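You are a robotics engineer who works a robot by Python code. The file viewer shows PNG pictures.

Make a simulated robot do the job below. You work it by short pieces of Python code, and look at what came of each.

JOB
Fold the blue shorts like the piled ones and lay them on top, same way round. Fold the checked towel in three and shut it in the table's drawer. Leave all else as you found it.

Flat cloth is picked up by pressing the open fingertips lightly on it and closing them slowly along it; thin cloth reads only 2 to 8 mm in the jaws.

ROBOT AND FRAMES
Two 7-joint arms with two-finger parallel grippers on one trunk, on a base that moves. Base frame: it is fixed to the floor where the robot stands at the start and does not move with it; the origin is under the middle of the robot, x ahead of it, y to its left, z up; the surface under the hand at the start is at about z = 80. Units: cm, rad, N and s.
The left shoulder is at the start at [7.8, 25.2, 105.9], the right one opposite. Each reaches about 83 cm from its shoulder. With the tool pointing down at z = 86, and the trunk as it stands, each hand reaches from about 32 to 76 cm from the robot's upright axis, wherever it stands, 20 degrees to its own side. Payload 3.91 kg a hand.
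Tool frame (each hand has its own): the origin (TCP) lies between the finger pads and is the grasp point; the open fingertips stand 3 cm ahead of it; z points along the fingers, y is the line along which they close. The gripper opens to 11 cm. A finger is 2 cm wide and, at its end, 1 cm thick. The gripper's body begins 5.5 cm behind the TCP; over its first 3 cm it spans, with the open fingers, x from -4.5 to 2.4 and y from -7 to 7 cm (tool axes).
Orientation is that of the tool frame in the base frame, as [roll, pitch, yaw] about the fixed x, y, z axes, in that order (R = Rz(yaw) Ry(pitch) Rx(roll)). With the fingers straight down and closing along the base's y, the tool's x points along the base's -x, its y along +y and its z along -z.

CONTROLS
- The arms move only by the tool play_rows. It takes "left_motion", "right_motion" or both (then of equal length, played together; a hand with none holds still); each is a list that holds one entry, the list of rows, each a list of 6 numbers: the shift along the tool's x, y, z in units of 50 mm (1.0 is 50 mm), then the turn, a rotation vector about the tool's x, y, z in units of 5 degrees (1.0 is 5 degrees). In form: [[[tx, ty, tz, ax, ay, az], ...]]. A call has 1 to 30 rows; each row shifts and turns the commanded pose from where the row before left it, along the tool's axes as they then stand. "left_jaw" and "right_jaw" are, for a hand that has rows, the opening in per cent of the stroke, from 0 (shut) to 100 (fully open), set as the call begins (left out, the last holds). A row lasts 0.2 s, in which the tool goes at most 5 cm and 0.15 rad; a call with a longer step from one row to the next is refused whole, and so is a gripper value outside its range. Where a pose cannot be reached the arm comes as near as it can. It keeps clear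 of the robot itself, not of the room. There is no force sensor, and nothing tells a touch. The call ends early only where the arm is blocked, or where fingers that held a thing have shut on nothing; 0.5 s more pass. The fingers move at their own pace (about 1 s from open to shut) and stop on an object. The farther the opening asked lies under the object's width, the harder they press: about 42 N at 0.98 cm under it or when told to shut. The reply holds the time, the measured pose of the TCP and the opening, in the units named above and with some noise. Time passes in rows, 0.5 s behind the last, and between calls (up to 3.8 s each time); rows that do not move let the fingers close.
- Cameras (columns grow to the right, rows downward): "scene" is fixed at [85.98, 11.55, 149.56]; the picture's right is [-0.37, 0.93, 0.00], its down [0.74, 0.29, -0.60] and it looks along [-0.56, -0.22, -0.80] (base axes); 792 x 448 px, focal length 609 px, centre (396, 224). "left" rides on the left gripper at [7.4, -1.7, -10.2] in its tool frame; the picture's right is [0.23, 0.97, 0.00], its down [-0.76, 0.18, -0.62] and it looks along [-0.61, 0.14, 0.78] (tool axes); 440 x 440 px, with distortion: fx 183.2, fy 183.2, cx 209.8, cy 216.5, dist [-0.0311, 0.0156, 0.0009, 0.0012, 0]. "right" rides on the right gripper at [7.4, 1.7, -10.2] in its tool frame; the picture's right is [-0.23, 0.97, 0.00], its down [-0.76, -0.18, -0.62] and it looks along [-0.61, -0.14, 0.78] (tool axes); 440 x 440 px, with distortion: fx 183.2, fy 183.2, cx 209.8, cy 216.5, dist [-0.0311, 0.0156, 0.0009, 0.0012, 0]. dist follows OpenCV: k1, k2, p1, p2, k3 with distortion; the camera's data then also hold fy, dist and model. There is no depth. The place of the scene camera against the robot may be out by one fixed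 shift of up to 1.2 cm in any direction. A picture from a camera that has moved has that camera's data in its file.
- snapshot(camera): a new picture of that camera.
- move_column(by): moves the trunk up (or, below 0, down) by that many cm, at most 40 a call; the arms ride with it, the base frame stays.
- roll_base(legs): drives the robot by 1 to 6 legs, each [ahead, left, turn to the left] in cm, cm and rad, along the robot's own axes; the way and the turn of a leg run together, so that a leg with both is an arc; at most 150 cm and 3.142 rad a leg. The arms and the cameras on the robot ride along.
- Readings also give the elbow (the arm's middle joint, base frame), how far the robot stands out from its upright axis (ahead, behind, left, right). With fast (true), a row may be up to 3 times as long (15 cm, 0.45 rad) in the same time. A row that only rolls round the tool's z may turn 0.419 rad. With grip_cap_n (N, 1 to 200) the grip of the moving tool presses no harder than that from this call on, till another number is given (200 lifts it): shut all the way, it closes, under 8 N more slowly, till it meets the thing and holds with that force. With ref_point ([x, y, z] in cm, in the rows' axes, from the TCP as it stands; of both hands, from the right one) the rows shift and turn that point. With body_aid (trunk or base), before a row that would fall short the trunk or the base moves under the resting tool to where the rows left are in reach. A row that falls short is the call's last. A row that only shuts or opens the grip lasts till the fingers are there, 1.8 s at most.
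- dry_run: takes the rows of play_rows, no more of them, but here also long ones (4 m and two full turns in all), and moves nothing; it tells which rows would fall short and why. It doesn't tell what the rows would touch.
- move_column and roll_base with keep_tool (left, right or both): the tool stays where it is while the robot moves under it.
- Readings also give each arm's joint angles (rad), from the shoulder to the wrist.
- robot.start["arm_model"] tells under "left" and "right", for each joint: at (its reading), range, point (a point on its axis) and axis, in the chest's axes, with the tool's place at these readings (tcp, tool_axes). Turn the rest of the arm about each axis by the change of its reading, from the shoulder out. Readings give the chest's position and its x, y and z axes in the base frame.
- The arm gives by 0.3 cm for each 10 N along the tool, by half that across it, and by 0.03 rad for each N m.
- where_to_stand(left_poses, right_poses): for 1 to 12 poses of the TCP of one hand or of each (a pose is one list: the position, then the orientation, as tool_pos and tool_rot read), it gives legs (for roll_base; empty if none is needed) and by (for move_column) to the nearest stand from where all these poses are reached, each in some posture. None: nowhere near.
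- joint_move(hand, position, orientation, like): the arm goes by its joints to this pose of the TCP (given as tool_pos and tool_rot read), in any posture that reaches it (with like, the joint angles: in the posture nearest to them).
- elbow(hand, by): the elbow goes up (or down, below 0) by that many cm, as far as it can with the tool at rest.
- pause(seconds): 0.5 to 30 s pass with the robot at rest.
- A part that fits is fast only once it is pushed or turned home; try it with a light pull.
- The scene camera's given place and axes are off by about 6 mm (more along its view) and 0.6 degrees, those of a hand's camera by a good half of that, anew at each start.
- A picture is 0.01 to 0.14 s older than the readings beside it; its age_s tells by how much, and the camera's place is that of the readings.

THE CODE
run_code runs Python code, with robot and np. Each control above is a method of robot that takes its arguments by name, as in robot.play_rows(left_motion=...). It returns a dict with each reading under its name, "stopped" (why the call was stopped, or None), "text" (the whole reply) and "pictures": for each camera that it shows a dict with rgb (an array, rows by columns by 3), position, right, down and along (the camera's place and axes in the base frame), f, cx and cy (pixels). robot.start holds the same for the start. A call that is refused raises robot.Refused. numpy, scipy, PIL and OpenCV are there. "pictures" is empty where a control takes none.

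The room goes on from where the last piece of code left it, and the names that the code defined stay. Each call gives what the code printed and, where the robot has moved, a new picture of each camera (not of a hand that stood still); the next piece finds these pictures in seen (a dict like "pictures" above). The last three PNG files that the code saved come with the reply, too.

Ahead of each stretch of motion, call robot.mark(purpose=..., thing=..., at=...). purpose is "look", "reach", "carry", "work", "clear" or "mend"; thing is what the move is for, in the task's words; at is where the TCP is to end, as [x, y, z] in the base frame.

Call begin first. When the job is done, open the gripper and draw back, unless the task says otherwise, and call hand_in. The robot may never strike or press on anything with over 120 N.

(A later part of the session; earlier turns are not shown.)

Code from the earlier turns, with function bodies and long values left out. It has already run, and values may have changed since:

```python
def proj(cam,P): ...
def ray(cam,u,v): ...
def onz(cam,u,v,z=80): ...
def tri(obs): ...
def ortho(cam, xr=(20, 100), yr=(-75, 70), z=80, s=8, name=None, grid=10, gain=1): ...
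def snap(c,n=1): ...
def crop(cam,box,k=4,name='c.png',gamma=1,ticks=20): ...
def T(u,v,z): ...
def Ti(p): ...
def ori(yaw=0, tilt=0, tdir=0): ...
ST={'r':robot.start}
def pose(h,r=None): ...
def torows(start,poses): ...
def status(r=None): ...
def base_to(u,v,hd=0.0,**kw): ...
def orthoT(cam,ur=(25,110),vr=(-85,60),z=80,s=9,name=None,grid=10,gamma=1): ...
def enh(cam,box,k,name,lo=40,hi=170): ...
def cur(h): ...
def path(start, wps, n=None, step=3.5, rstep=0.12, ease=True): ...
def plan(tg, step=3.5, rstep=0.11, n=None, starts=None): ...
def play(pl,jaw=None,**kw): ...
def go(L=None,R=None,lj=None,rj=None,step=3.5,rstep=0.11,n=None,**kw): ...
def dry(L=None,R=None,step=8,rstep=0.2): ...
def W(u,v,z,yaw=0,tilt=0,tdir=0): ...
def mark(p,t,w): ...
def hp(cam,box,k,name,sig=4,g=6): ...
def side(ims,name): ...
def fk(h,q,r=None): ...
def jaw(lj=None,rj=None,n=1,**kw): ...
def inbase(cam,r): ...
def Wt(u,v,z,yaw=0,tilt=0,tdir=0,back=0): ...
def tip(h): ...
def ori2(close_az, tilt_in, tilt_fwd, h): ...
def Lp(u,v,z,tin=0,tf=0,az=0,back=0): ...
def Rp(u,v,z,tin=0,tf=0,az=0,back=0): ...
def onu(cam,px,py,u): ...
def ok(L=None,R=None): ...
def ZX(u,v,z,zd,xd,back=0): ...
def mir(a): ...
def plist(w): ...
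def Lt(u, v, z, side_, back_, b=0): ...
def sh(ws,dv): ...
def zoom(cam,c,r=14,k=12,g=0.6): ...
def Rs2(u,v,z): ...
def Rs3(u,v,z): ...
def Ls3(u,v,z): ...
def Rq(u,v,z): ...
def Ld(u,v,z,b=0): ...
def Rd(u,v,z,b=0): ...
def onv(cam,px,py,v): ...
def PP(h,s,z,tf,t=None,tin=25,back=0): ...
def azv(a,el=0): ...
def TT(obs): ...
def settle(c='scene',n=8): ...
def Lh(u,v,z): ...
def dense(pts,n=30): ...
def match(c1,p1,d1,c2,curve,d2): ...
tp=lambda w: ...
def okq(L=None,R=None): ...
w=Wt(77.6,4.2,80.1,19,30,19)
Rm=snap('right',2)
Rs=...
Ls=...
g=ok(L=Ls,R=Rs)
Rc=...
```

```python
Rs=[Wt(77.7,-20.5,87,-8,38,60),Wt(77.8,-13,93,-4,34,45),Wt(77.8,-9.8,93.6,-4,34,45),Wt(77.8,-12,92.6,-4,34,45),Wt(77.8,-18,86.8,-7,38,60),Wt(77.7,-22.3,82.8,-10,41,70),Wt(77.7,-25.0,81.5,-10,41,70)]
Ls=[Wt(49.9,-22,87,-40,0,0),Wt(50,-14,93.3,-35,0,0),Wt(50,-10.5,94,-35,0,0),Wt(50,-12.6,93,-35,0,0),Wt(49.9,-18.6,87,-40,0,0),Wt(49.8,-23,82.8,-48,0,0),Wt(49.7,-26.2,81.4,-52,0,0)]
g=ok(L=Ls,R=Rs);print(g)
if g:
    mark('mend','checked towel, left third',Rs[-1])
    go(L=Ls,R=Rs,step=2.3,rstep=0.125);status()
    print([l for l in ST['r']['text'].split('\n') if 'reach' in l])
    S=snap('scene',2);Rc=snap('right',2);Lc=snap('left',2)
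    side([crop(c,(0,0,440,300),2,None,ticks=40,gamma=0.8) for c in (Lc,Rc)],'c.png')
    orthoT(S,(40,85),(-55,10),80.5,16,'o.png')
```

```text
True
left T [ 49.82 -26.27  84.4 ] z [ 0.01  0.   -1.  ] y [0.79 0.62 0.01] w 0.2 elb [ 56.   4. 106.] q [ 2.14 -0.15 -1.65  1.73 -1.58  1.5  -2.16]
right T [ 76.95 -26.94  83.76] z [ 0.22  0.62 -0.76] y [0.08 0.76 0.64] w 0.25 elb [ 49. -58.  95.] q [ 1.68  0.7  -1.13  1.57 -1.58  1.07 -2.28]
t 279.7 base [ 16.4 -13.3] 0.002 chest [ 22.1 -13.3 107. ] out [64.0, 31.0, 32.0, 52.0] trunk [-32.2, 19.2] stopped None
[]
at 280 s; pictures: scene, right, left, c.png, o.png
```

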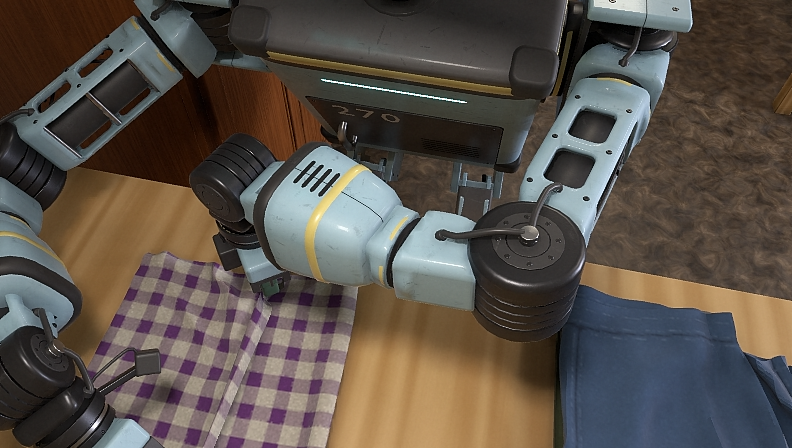

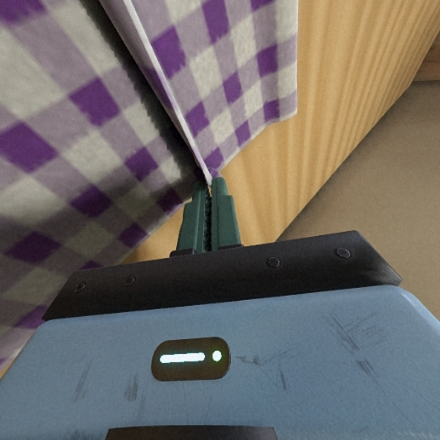

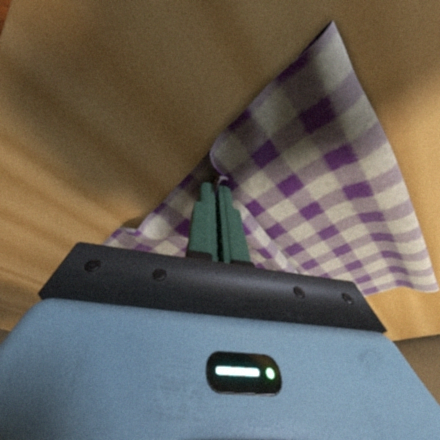

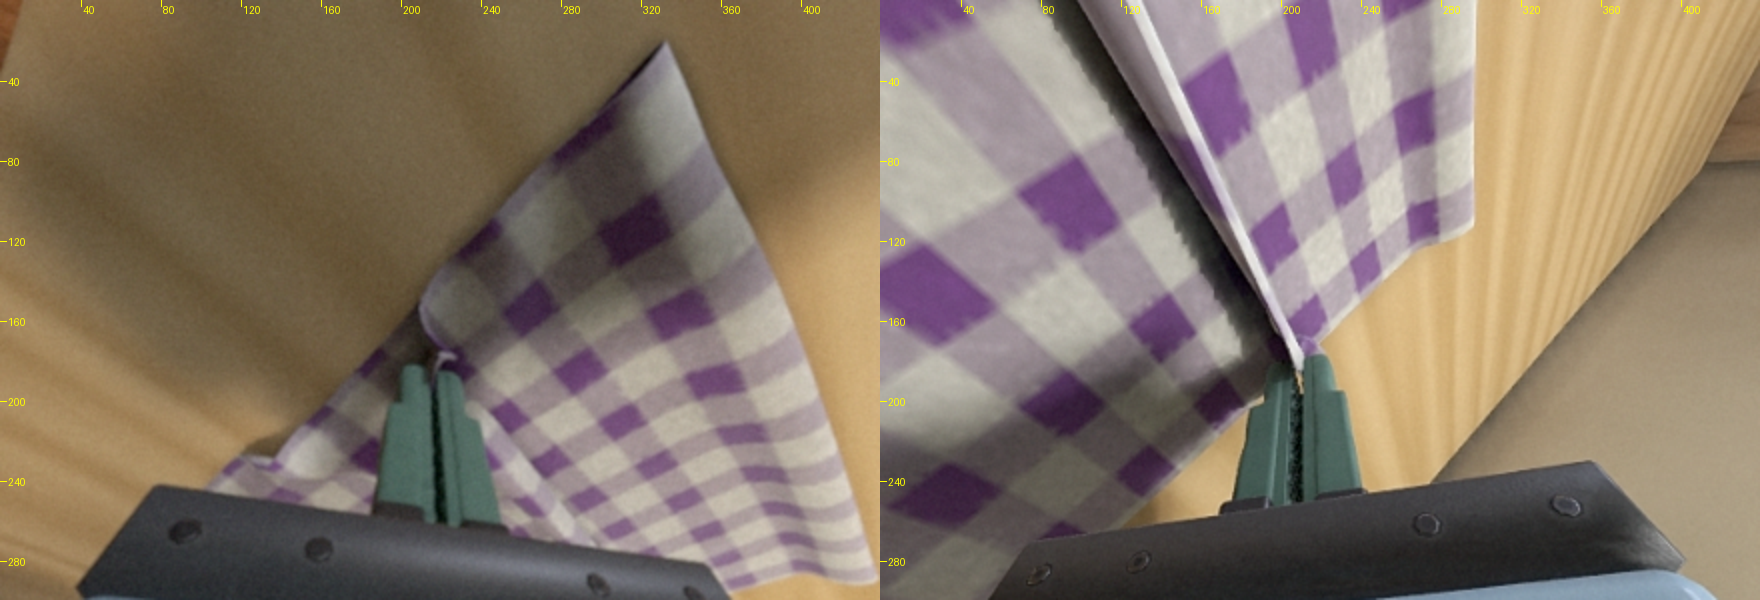

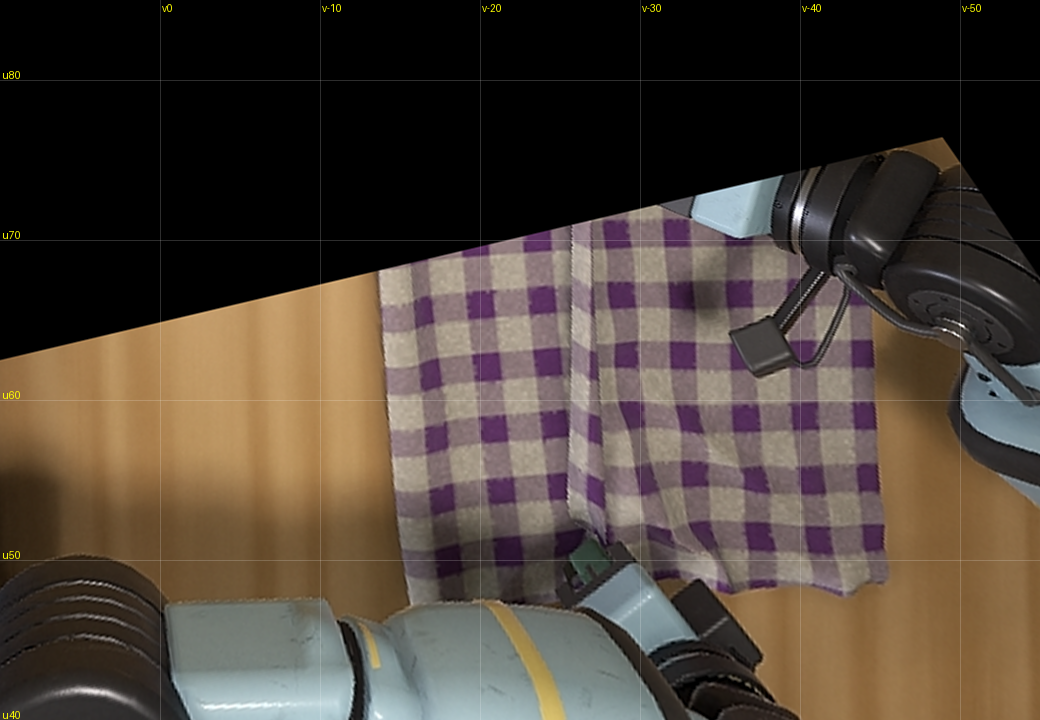

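```python
S=snap('scene',4);Rc=snap('right',4);Lc=snap('left',4)
a=orthoT(Lc,(42,84),(-48,-8),80.6,20,None,grid=2,gamma=0.7);b=orthoT(Rc,(42,84),(-48,-8),80.6,20,None,grid=2,gamma=0.8);side([a,b],'o.png')
a=crop(Lc,(170,110,320,290),5.5,None,gamma=0.6);b=crop(S,(190,250,370,448),5,None,gamma=0.7);side([a,b],'c.png')
```

```text
at 280 s; pictures: o.png, c.png
```

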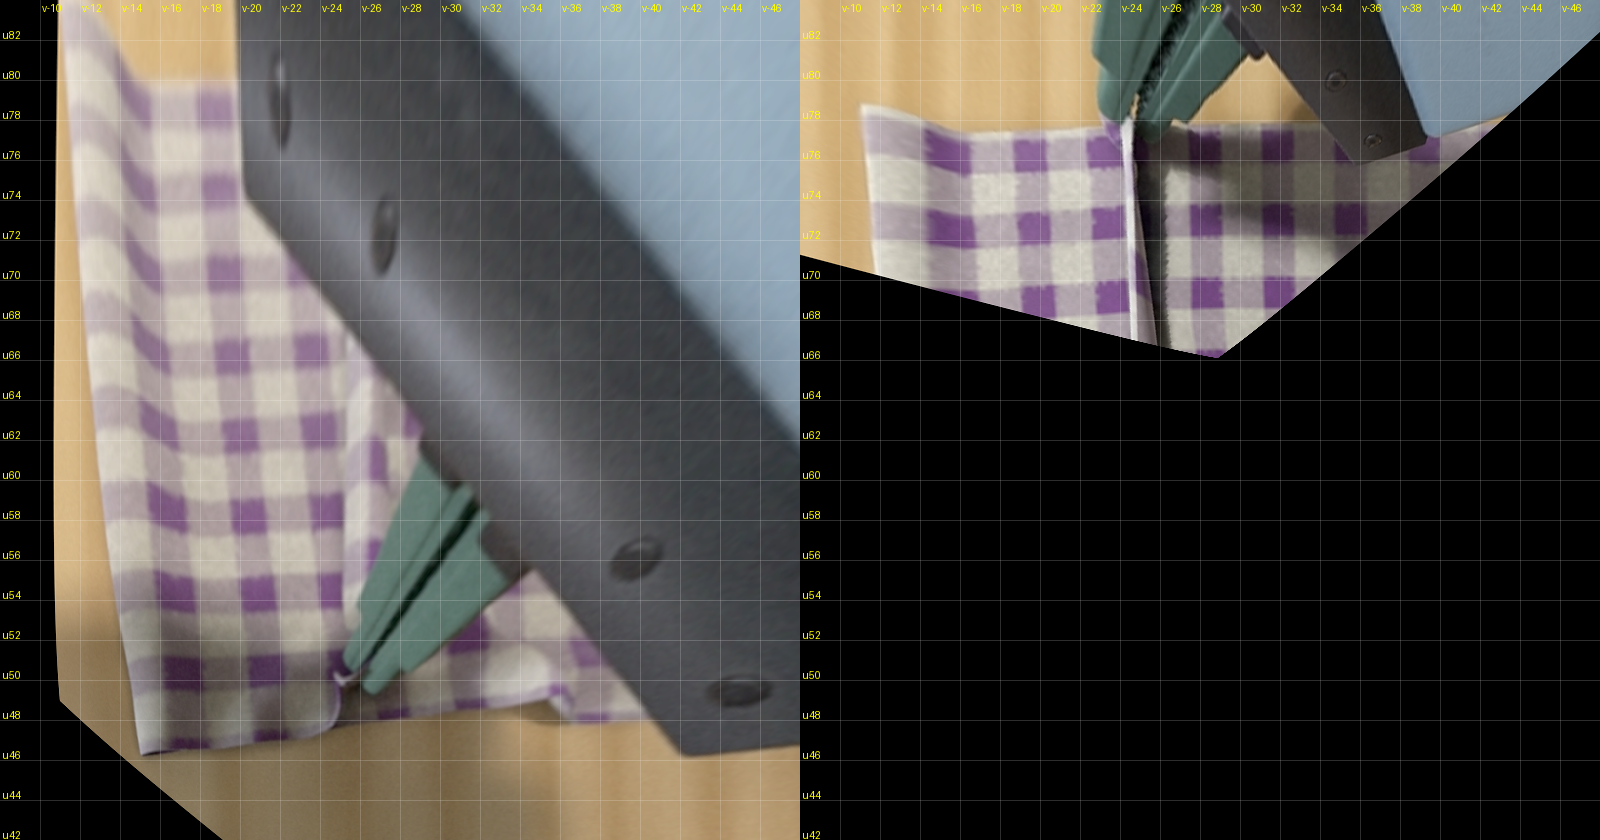

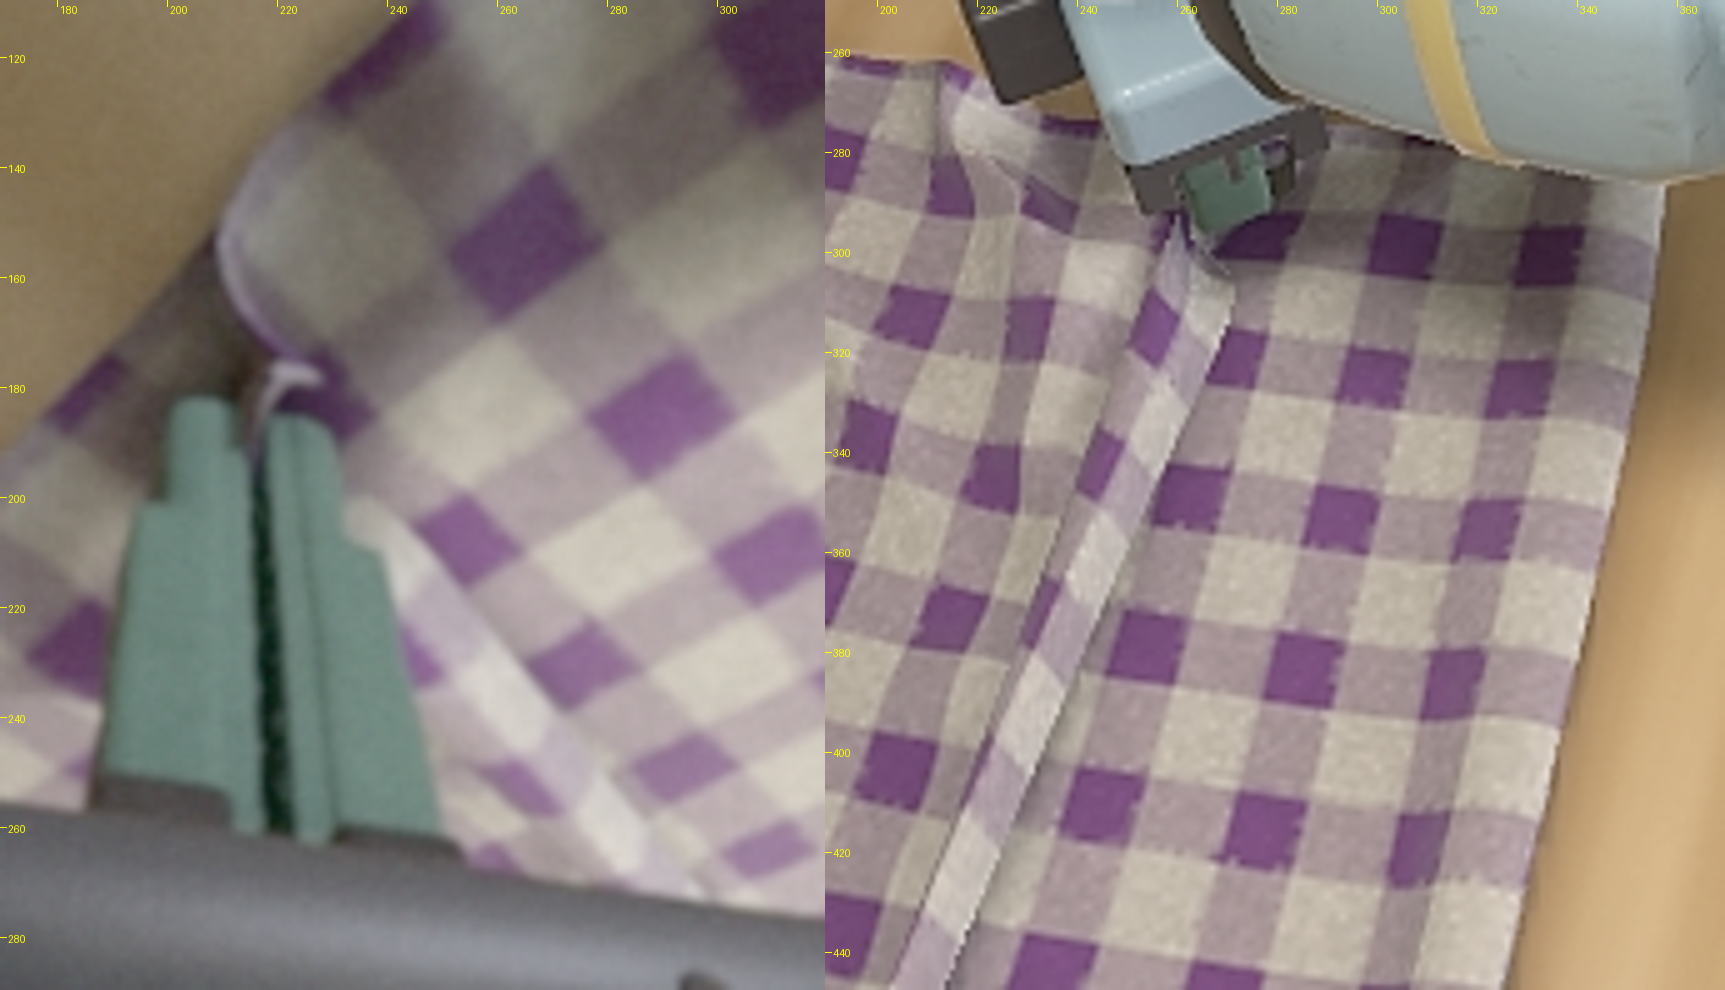

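```python
for yl,tl in ((-86,0),(-86,6),(-80,6),(-75,10)):
    Ls=[Wt(49.7,-28,81.9,-70,tl/2,-90),Wt(49.6,-29.7,81.7,yl,tl,-90)]
    Rs=[Wt(77.9,-27,81.8,-7,41,70),Wt(78.1,-28.8,81.7,-4,42,70)]
    g=okq(L=Ls,R=Rs);print(yl,tl,g)
    if g is True: break
if g is True:
    mark('work','fold the checked towel, left third',Rs[-1])
    go(L=Ls,R=Rs,step=2.0,rstep=0.11);status()
    print([l for l in ST['r']['text'].split('\n') if 'reach' in l])
    S=snap('scene',2);Rc=snap('right',2);Lc=snap('left',2)
    side([crop(c,(0,0,440,300),2,None,ticks=40,gamma=0.8) for c in (Lc,Rc)],'c.png')
    orthoT(S,(40,85),(-55,10),80.5,16,'o.png')
```

```text
-86 0 True
left T [ 49.8  -29.71  84.68] z [ 0.01  0.   -1.  ] y [1.   0.08 0.01] w 0.2 elb [ 55.   1. 104.] q [ 2.06 -0.25 -1.58  1.6  -1.65  1.58 -2.79]
right T [ 77.27 -30.8   83.92] z [ 0.22  0.63 -0.75] y [-0.02  0.77  0.64] w 0.25 elb [ 47. -60.  95.] q [ 1.66  0.76 -1.09  1.54 -1.5   1.08 -2.48]
t 282.0 base [ 16.4 -13.3] 0.002 chest [ 22.1 -13.3 107.1] out [65.0, 31.0, 32.0, 54.0] trunk [-32.2, 19.2] stopped None
[]
at 282 s; pictures: scene, right, left, c.png, o.png
```

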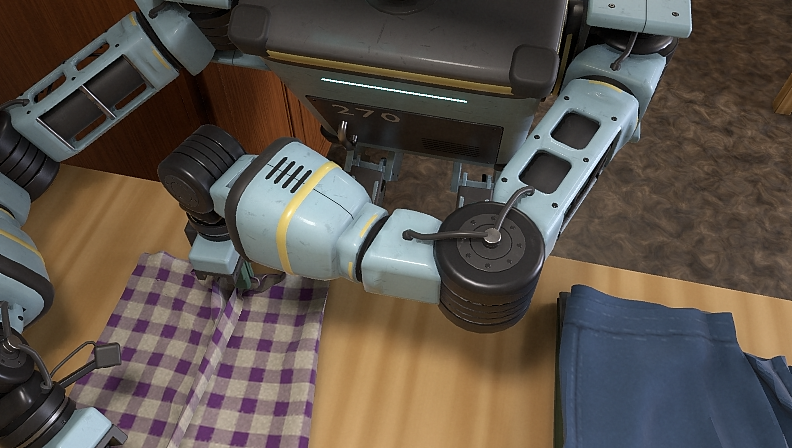

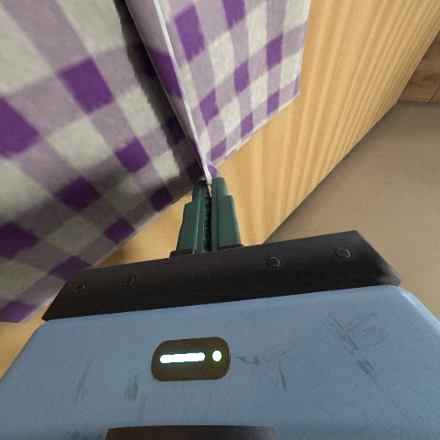

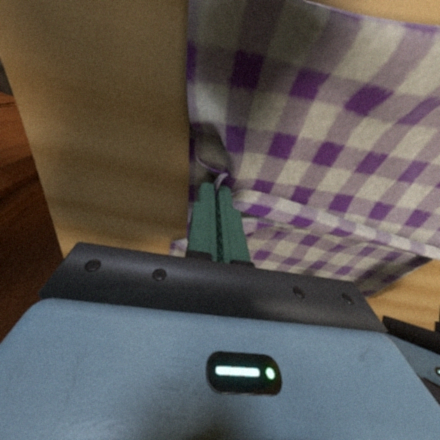

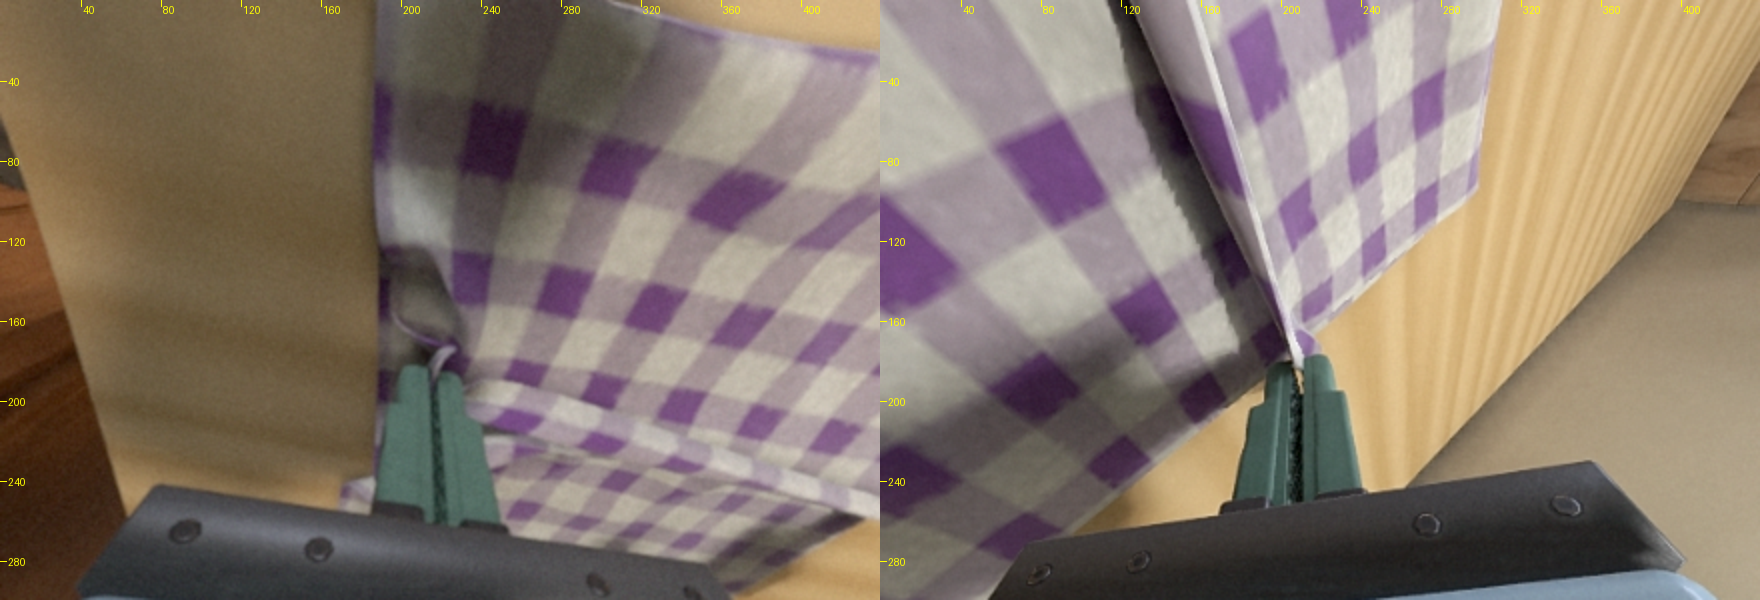

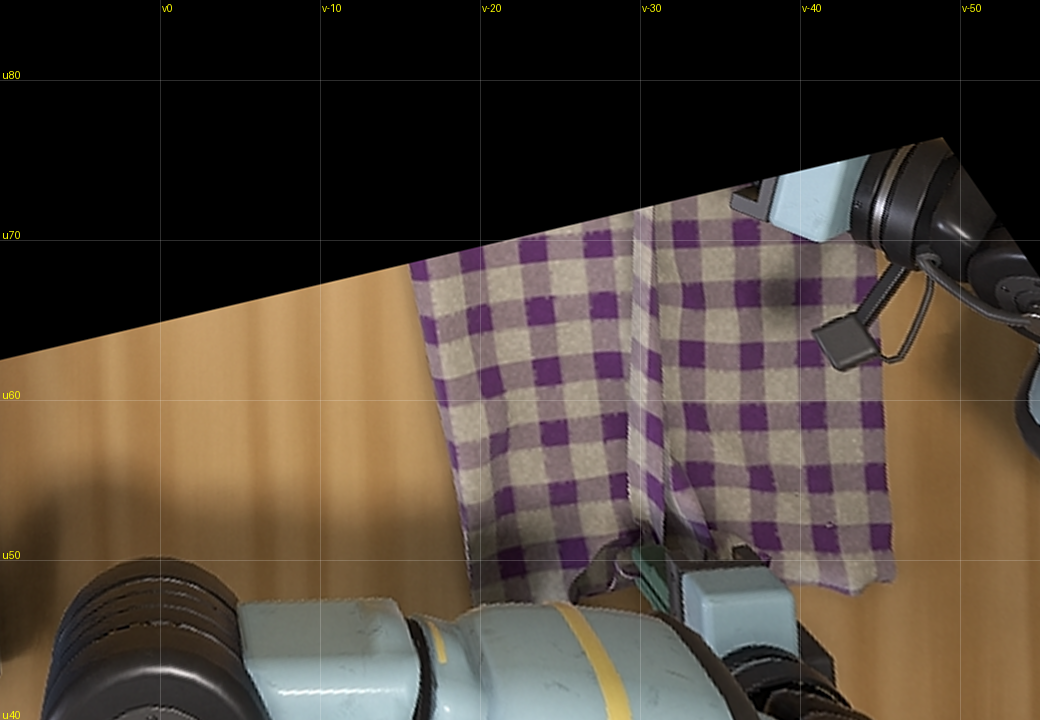

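```python
Ls=[Wt(49.6,-29.3,84.2,-50,0,0)];Rs=[Wt(78.1,-28.4,84.2,-4,42,70)]
print(okq(L=Ls,R=Rs))
mark('work','fold the checked towel, left third',Rs[-1])
go(L=Ls,R=Rs,rstep=0.12)
S=snap('scene',2);Rc=snap('right',2);Lc=snap('left',2)
side([crop(c,(0,0,440,300),2,None,ticks=40,gamma=0.8) for c in (Lc,Rc)],'c.png')
crop(S,(150,240,350,448),4.5,'d.png',gamma=0.8)
```

```text
True
at 284 s; pictures: scene, right, left, c.png, d.png
```

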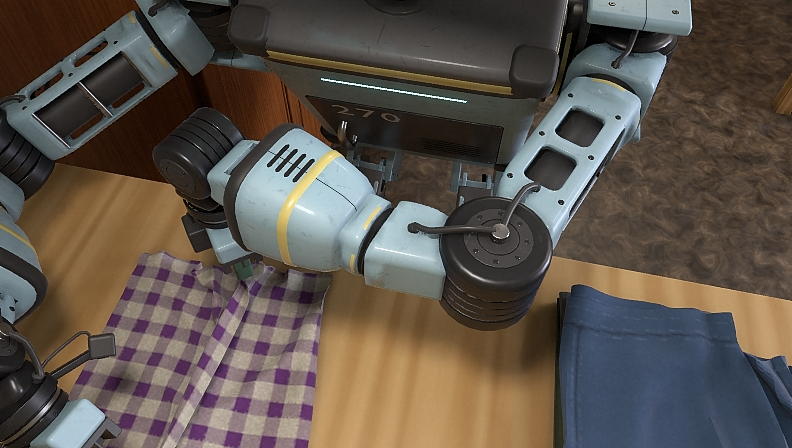

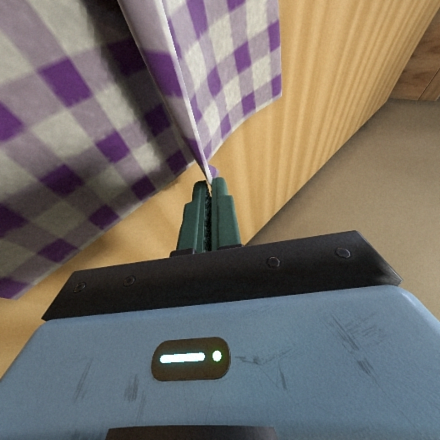

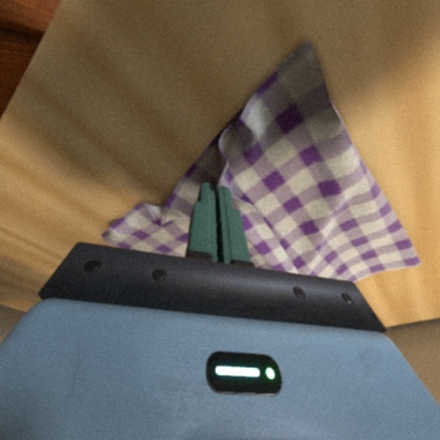

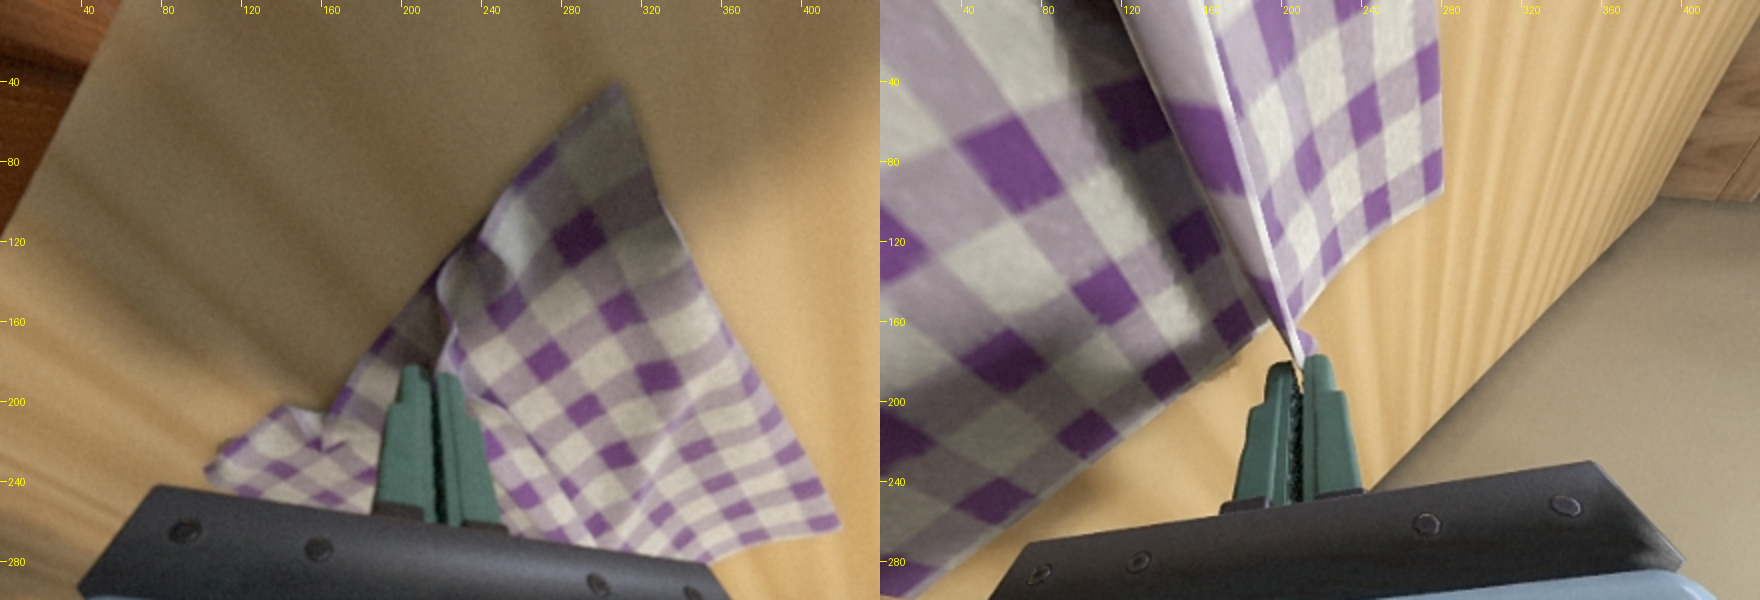

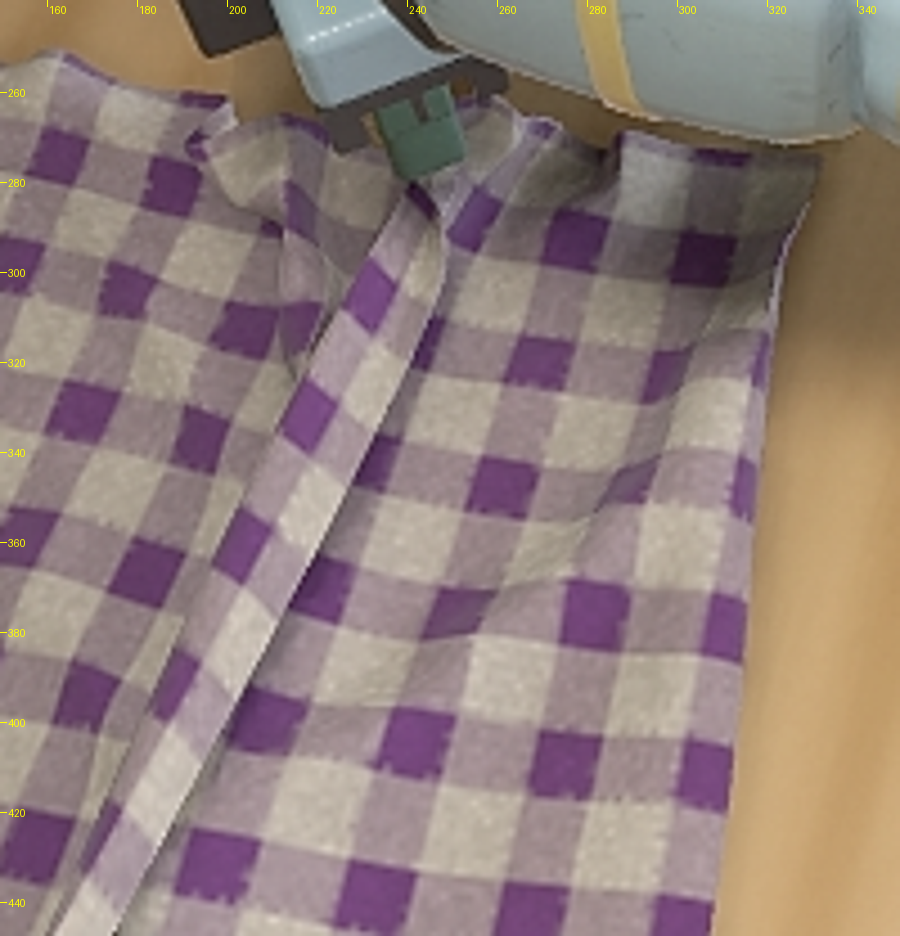

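```python
Ls=[Wt(48.3,-29.0,83.6,-55,0,0)];Rs=[Wt(78.3,-28.4,83.6,-4,42,70)]
g=okq(L=Ls,R=Rs);print(g)
if g is True:
    go(L=Ls,R=Rs,n=3);print(tip('left'),tip('right'),ST['r']['left_width'],ST['r']['right_width'])
    S=snap('scene',2);Rc=snap('right',2);Lc=snap('left',2)
    side([crop(c,(0,0,440,300),2,None,ticks=40,gamma=0.8) for c in (Lc,Rc)],'c.png')
    side([crop(S,(150,240,350,448),4.5,None,gamma=0.8),crop(Lc,(170,100,300,260),5.8,None,gamma=0.6)],'d.png')
```

```text
True
left off by [ 0.44 -0.05 -0.08] 0.02
right off by [-0.22 -0.11 -0.05] 0.014
[ 48.80271964 -29.04434602  83.52061422] [ 78.03950116 -28.50298764  83.54160073] 0.2 0.25
at 285 s; pictures: scene, right, left, c.png, d.png
```

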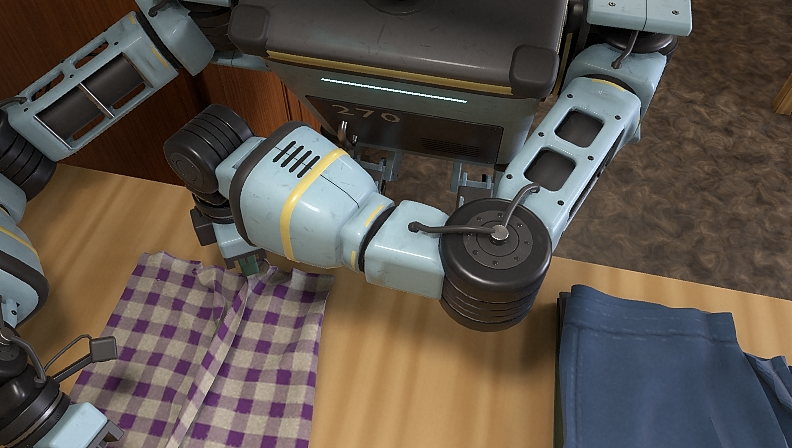

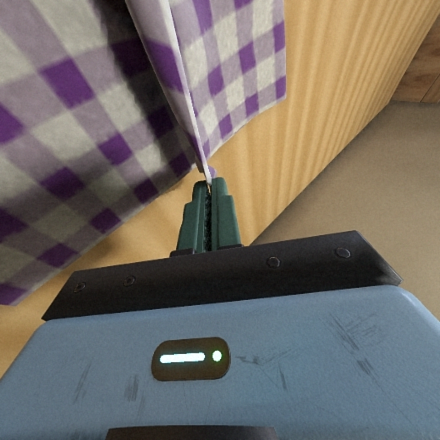

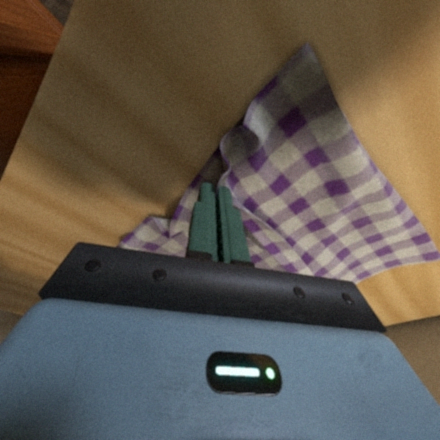

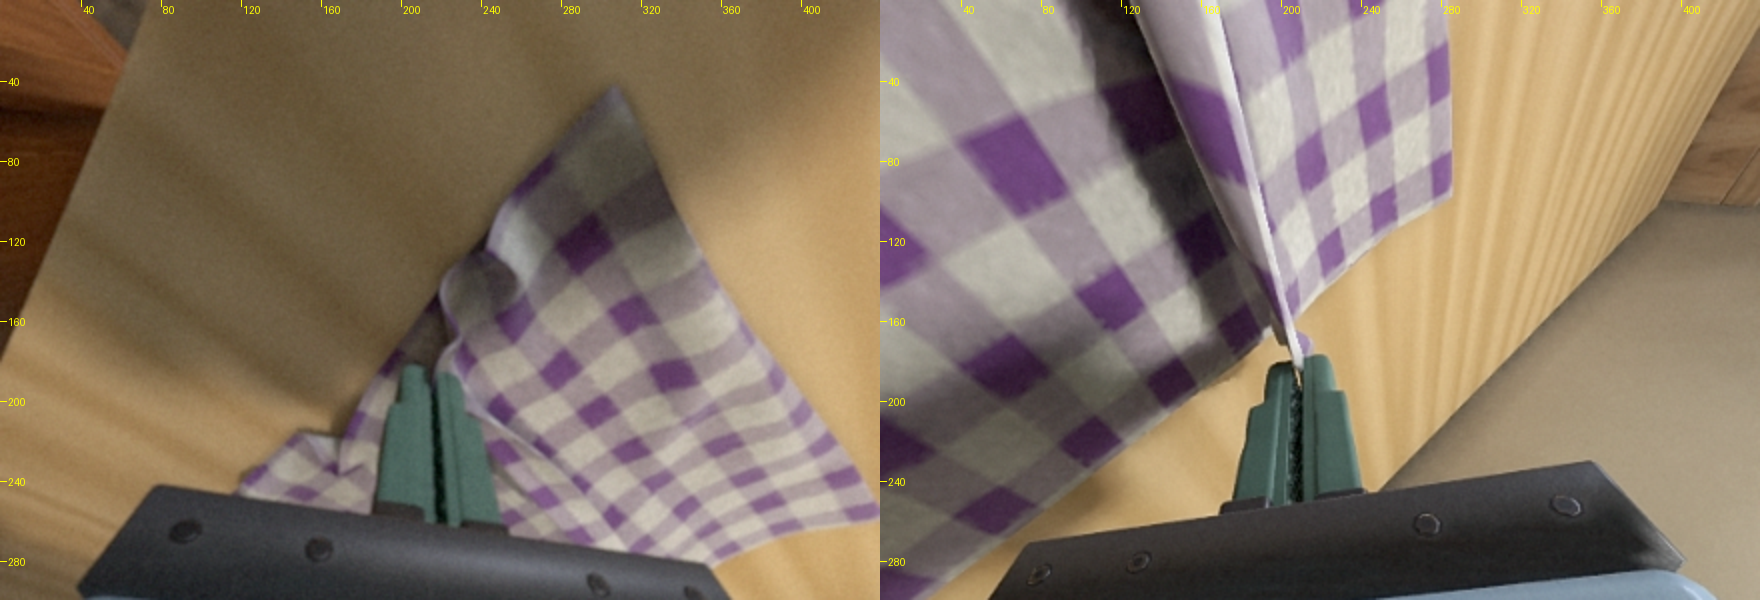

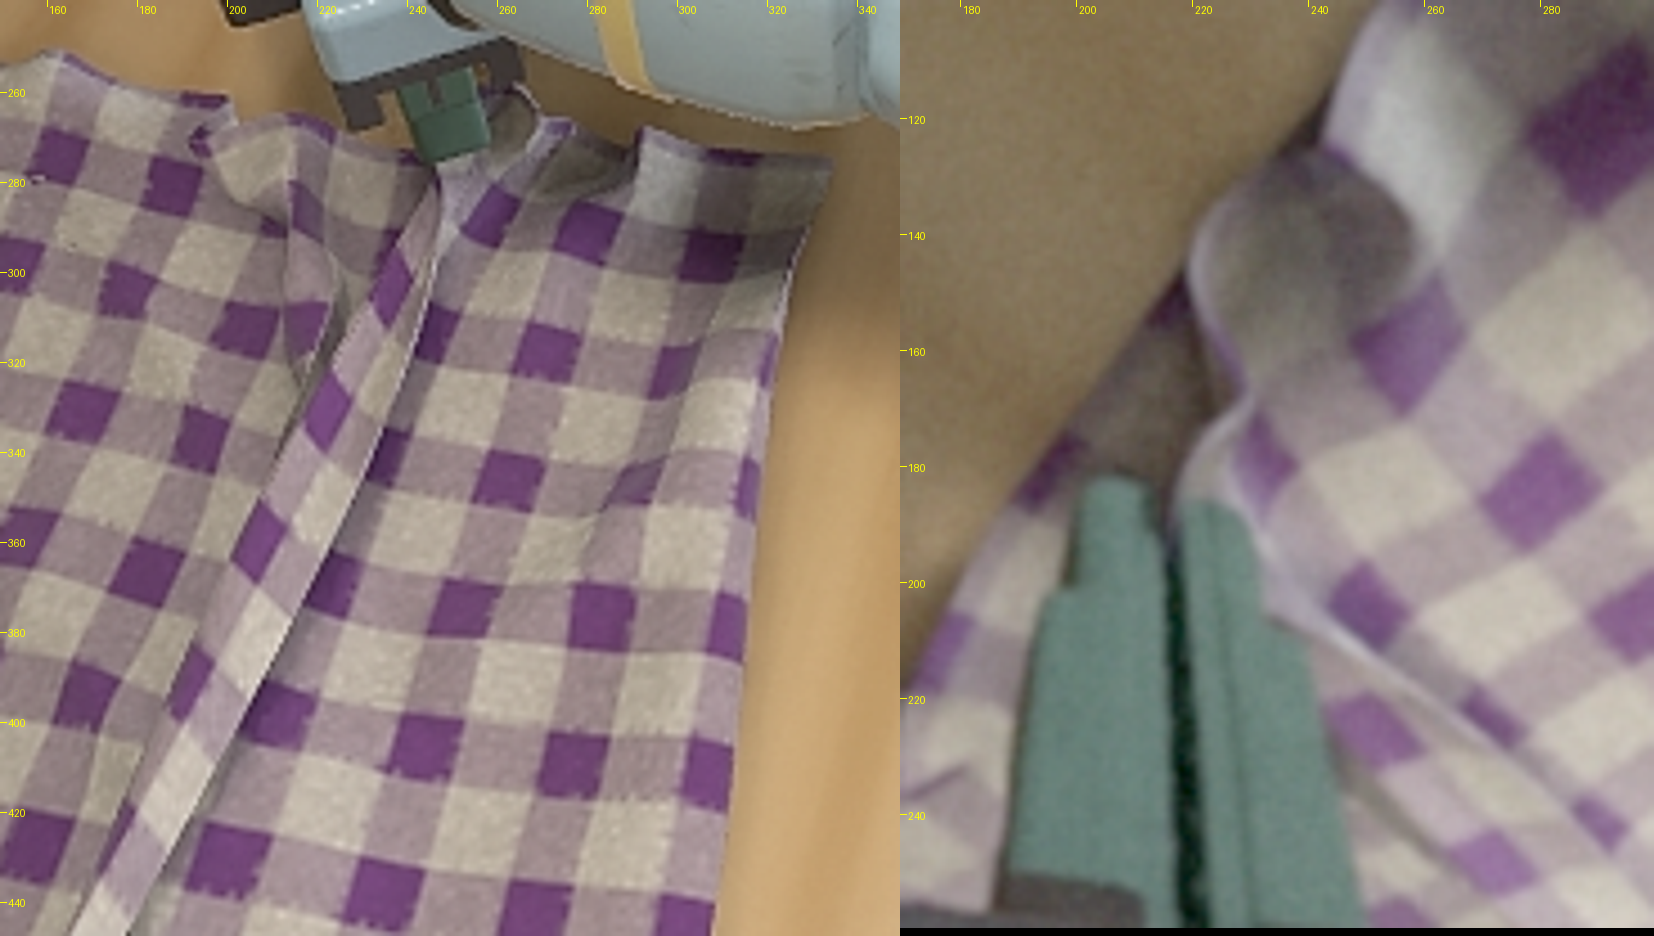

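```python
Rs=[Wt(78.1,-22,90,0,38,62),Wt(78.2,-12,94,6,36,50),Wt(78.2,0,92.5,12,40,48),Wt(78.1,10.6,91,16,46,48)]
Ls=[Wt(49.3,-22.5,90.4,-35,0,0),Wt(49.4,-12,94.5,-15,0,0),Wt(49.5,0,93,0,0,0),Wt(49.5,10.6,91.6,5,0,0)]
g=okq(L=Ls,R=Rs);print(g)
if g is True:
    mark('mend','checked towel',Rs[-1])
    go(L=Ls,R=Rs,step=2.8,rstep=0.12);status()
    print([l for l in ST['r']['text'].split('\n') if 'reach' in l])
    S=snap('scene',2);Rc=snap('right',2);Lc=snap('left',2)
    side([crop(c,(0,0,440,300),2,None,ticks=40,gamma=0.8) for c in (Lc,Rc)],'c.png')
    orthoT(S,(40,85),(-50,15),80.3,16,'o.png')
```

```text
True
left T [49.51 10.48 94.56] z [ 0.  0. -1.] y [-0.09  1.    0.  ] w 0.18 elb [ 42.  40. 107.] q [ 2.16  1.08 -1.29  2.48 -1.32  1.75 -1.63]
right T [76.54  8.93 93.05] z [ 0.48  0.54 -0.69] y [-0.39  0.84  0.38] w 0.27 elb [ 56. -30. 103.] q [ 2.02 -0.18 -1.39  1.12 -2.14  0.98 -2.06]
t 289.0 base [ 16.4 -13.3] 0.002 chest [ 22.1 -13.3 107.1] out [63.0, 31.0, 60.0, 32.0] trunk [-32.2, 19.2] stopped None
[]
at 289 s; pictures: scene, right, left, c.png, o.png
```

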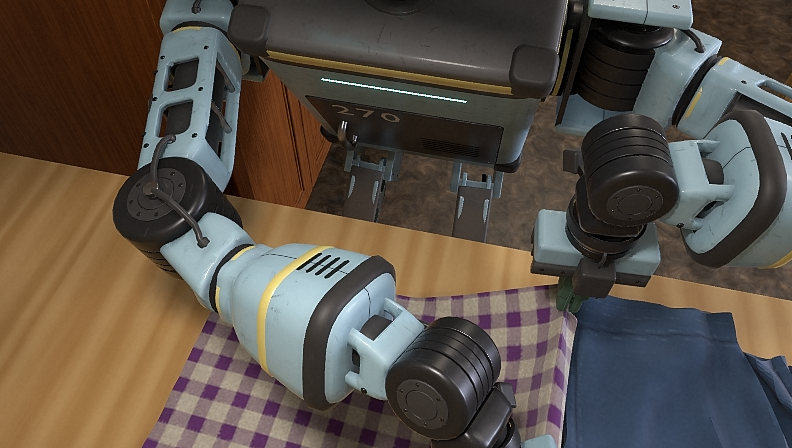

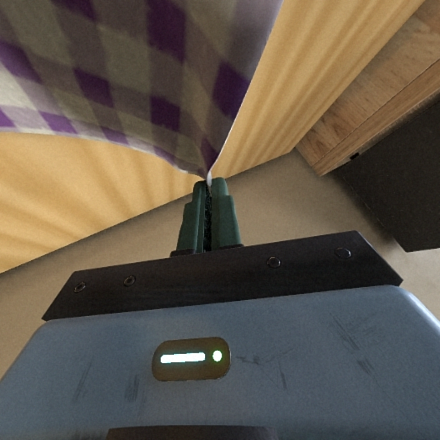

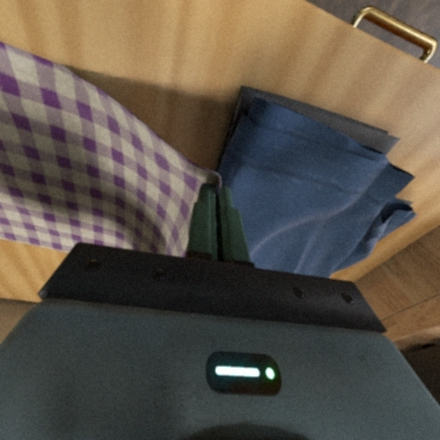

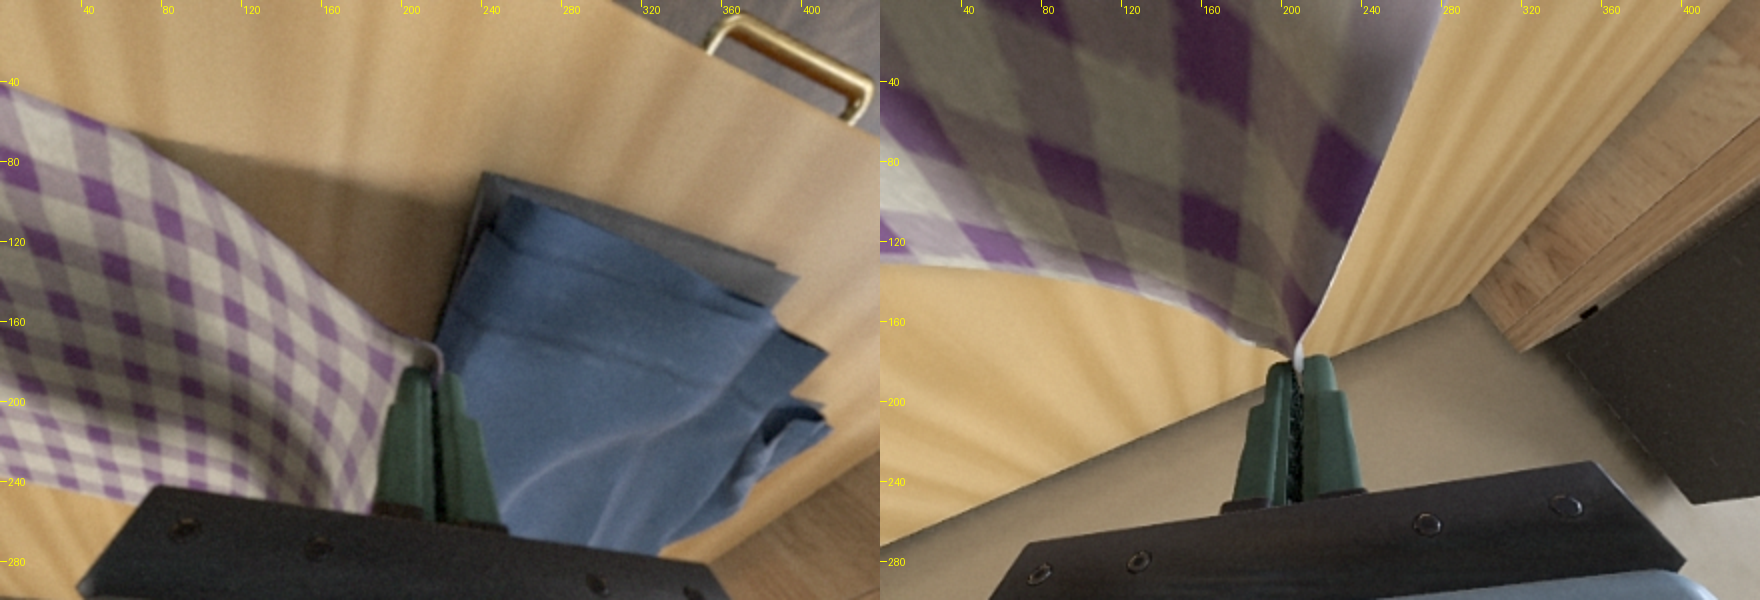

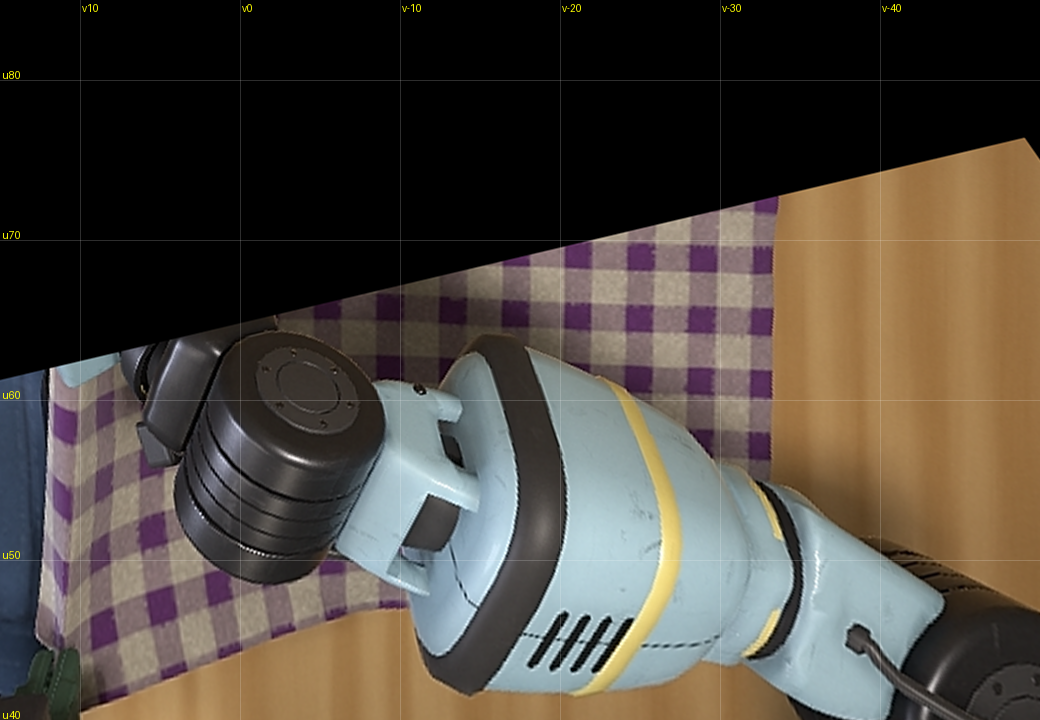

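```python
H1=Lc
def Rq(u,v,h,y,t,td): return Wt(u,v+0.8,79.8+h,y,t,td)
def Lq(u,v,h,y): return Wt(u,v,80.9+h,y,0,0)
Rs=[Rq(77.9,6,12.6,13,43,48),Rq(77.7,0.8,13.2,8,40,52),Rq(77.5,-2.5,11.3,3,40,58),Rq(77.4,-6,8.8,-2,41,65),Rq(77.3,-10.8,7,-6,42,70)]
Ls=[Lq(49.2,6.3,12.8,0),Lq(48.9,0.8,13.4,-10),Lq(48.7,-2.7,11.5,-22),Lq(48.5,-6.3,9,-34),Lq(48.4,-11.3,7,-45)]
g=okq(L=Ls,R=Rs);print(g)
if g is True:
    mark('work','fold the checked towel, left third',Rs[-1])
    go(L=Ls,R=Rs,step=2.2,rstep=0.11);status()
    print([l for l in ST['r']['text'].split('\n') if 'reach' in l])
    S=snap('scene',2);Rc=snap('right',2);Lc=snap('left',2)
    side([crop(c,(0,0,440,300),2,None,ticks=40,gamma=0.8) for c in (Lc,Rc)],'c.png')
    orthoT(S,(40,85),(-40,15),80.5,16,'o.png')
```

```text
True
left T [ 48.48 -11.4   90.88] z [ 0.01  0.   -1.  ] y [0.7  0.71 0.01] w 0.18 elb [ 57.  18. 106.] q [ 2.12  0.27 -1.42  2.22 -1.5   1.71 -1.98]
right T [ 76.56 -11.94  89.01] z [ 0.23  0.63 -0.74] y [0.02 0.76 0.65] w 0.25 elb [ 54. -48.  97.] q [ 1.82  0.38 -1.18  1.51 -1.75  1.09 -2.02]
t 292.2 base [ 16.4 -13.3] 0.002 chest [ 22.1 -13.4 107. ] out [64.0, 31.0, 38.0, 43.0] trunk [-32.2, 19.2] stopped None
[]
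at 292 s; pictures: scene, right, left, c.png, o.png
```

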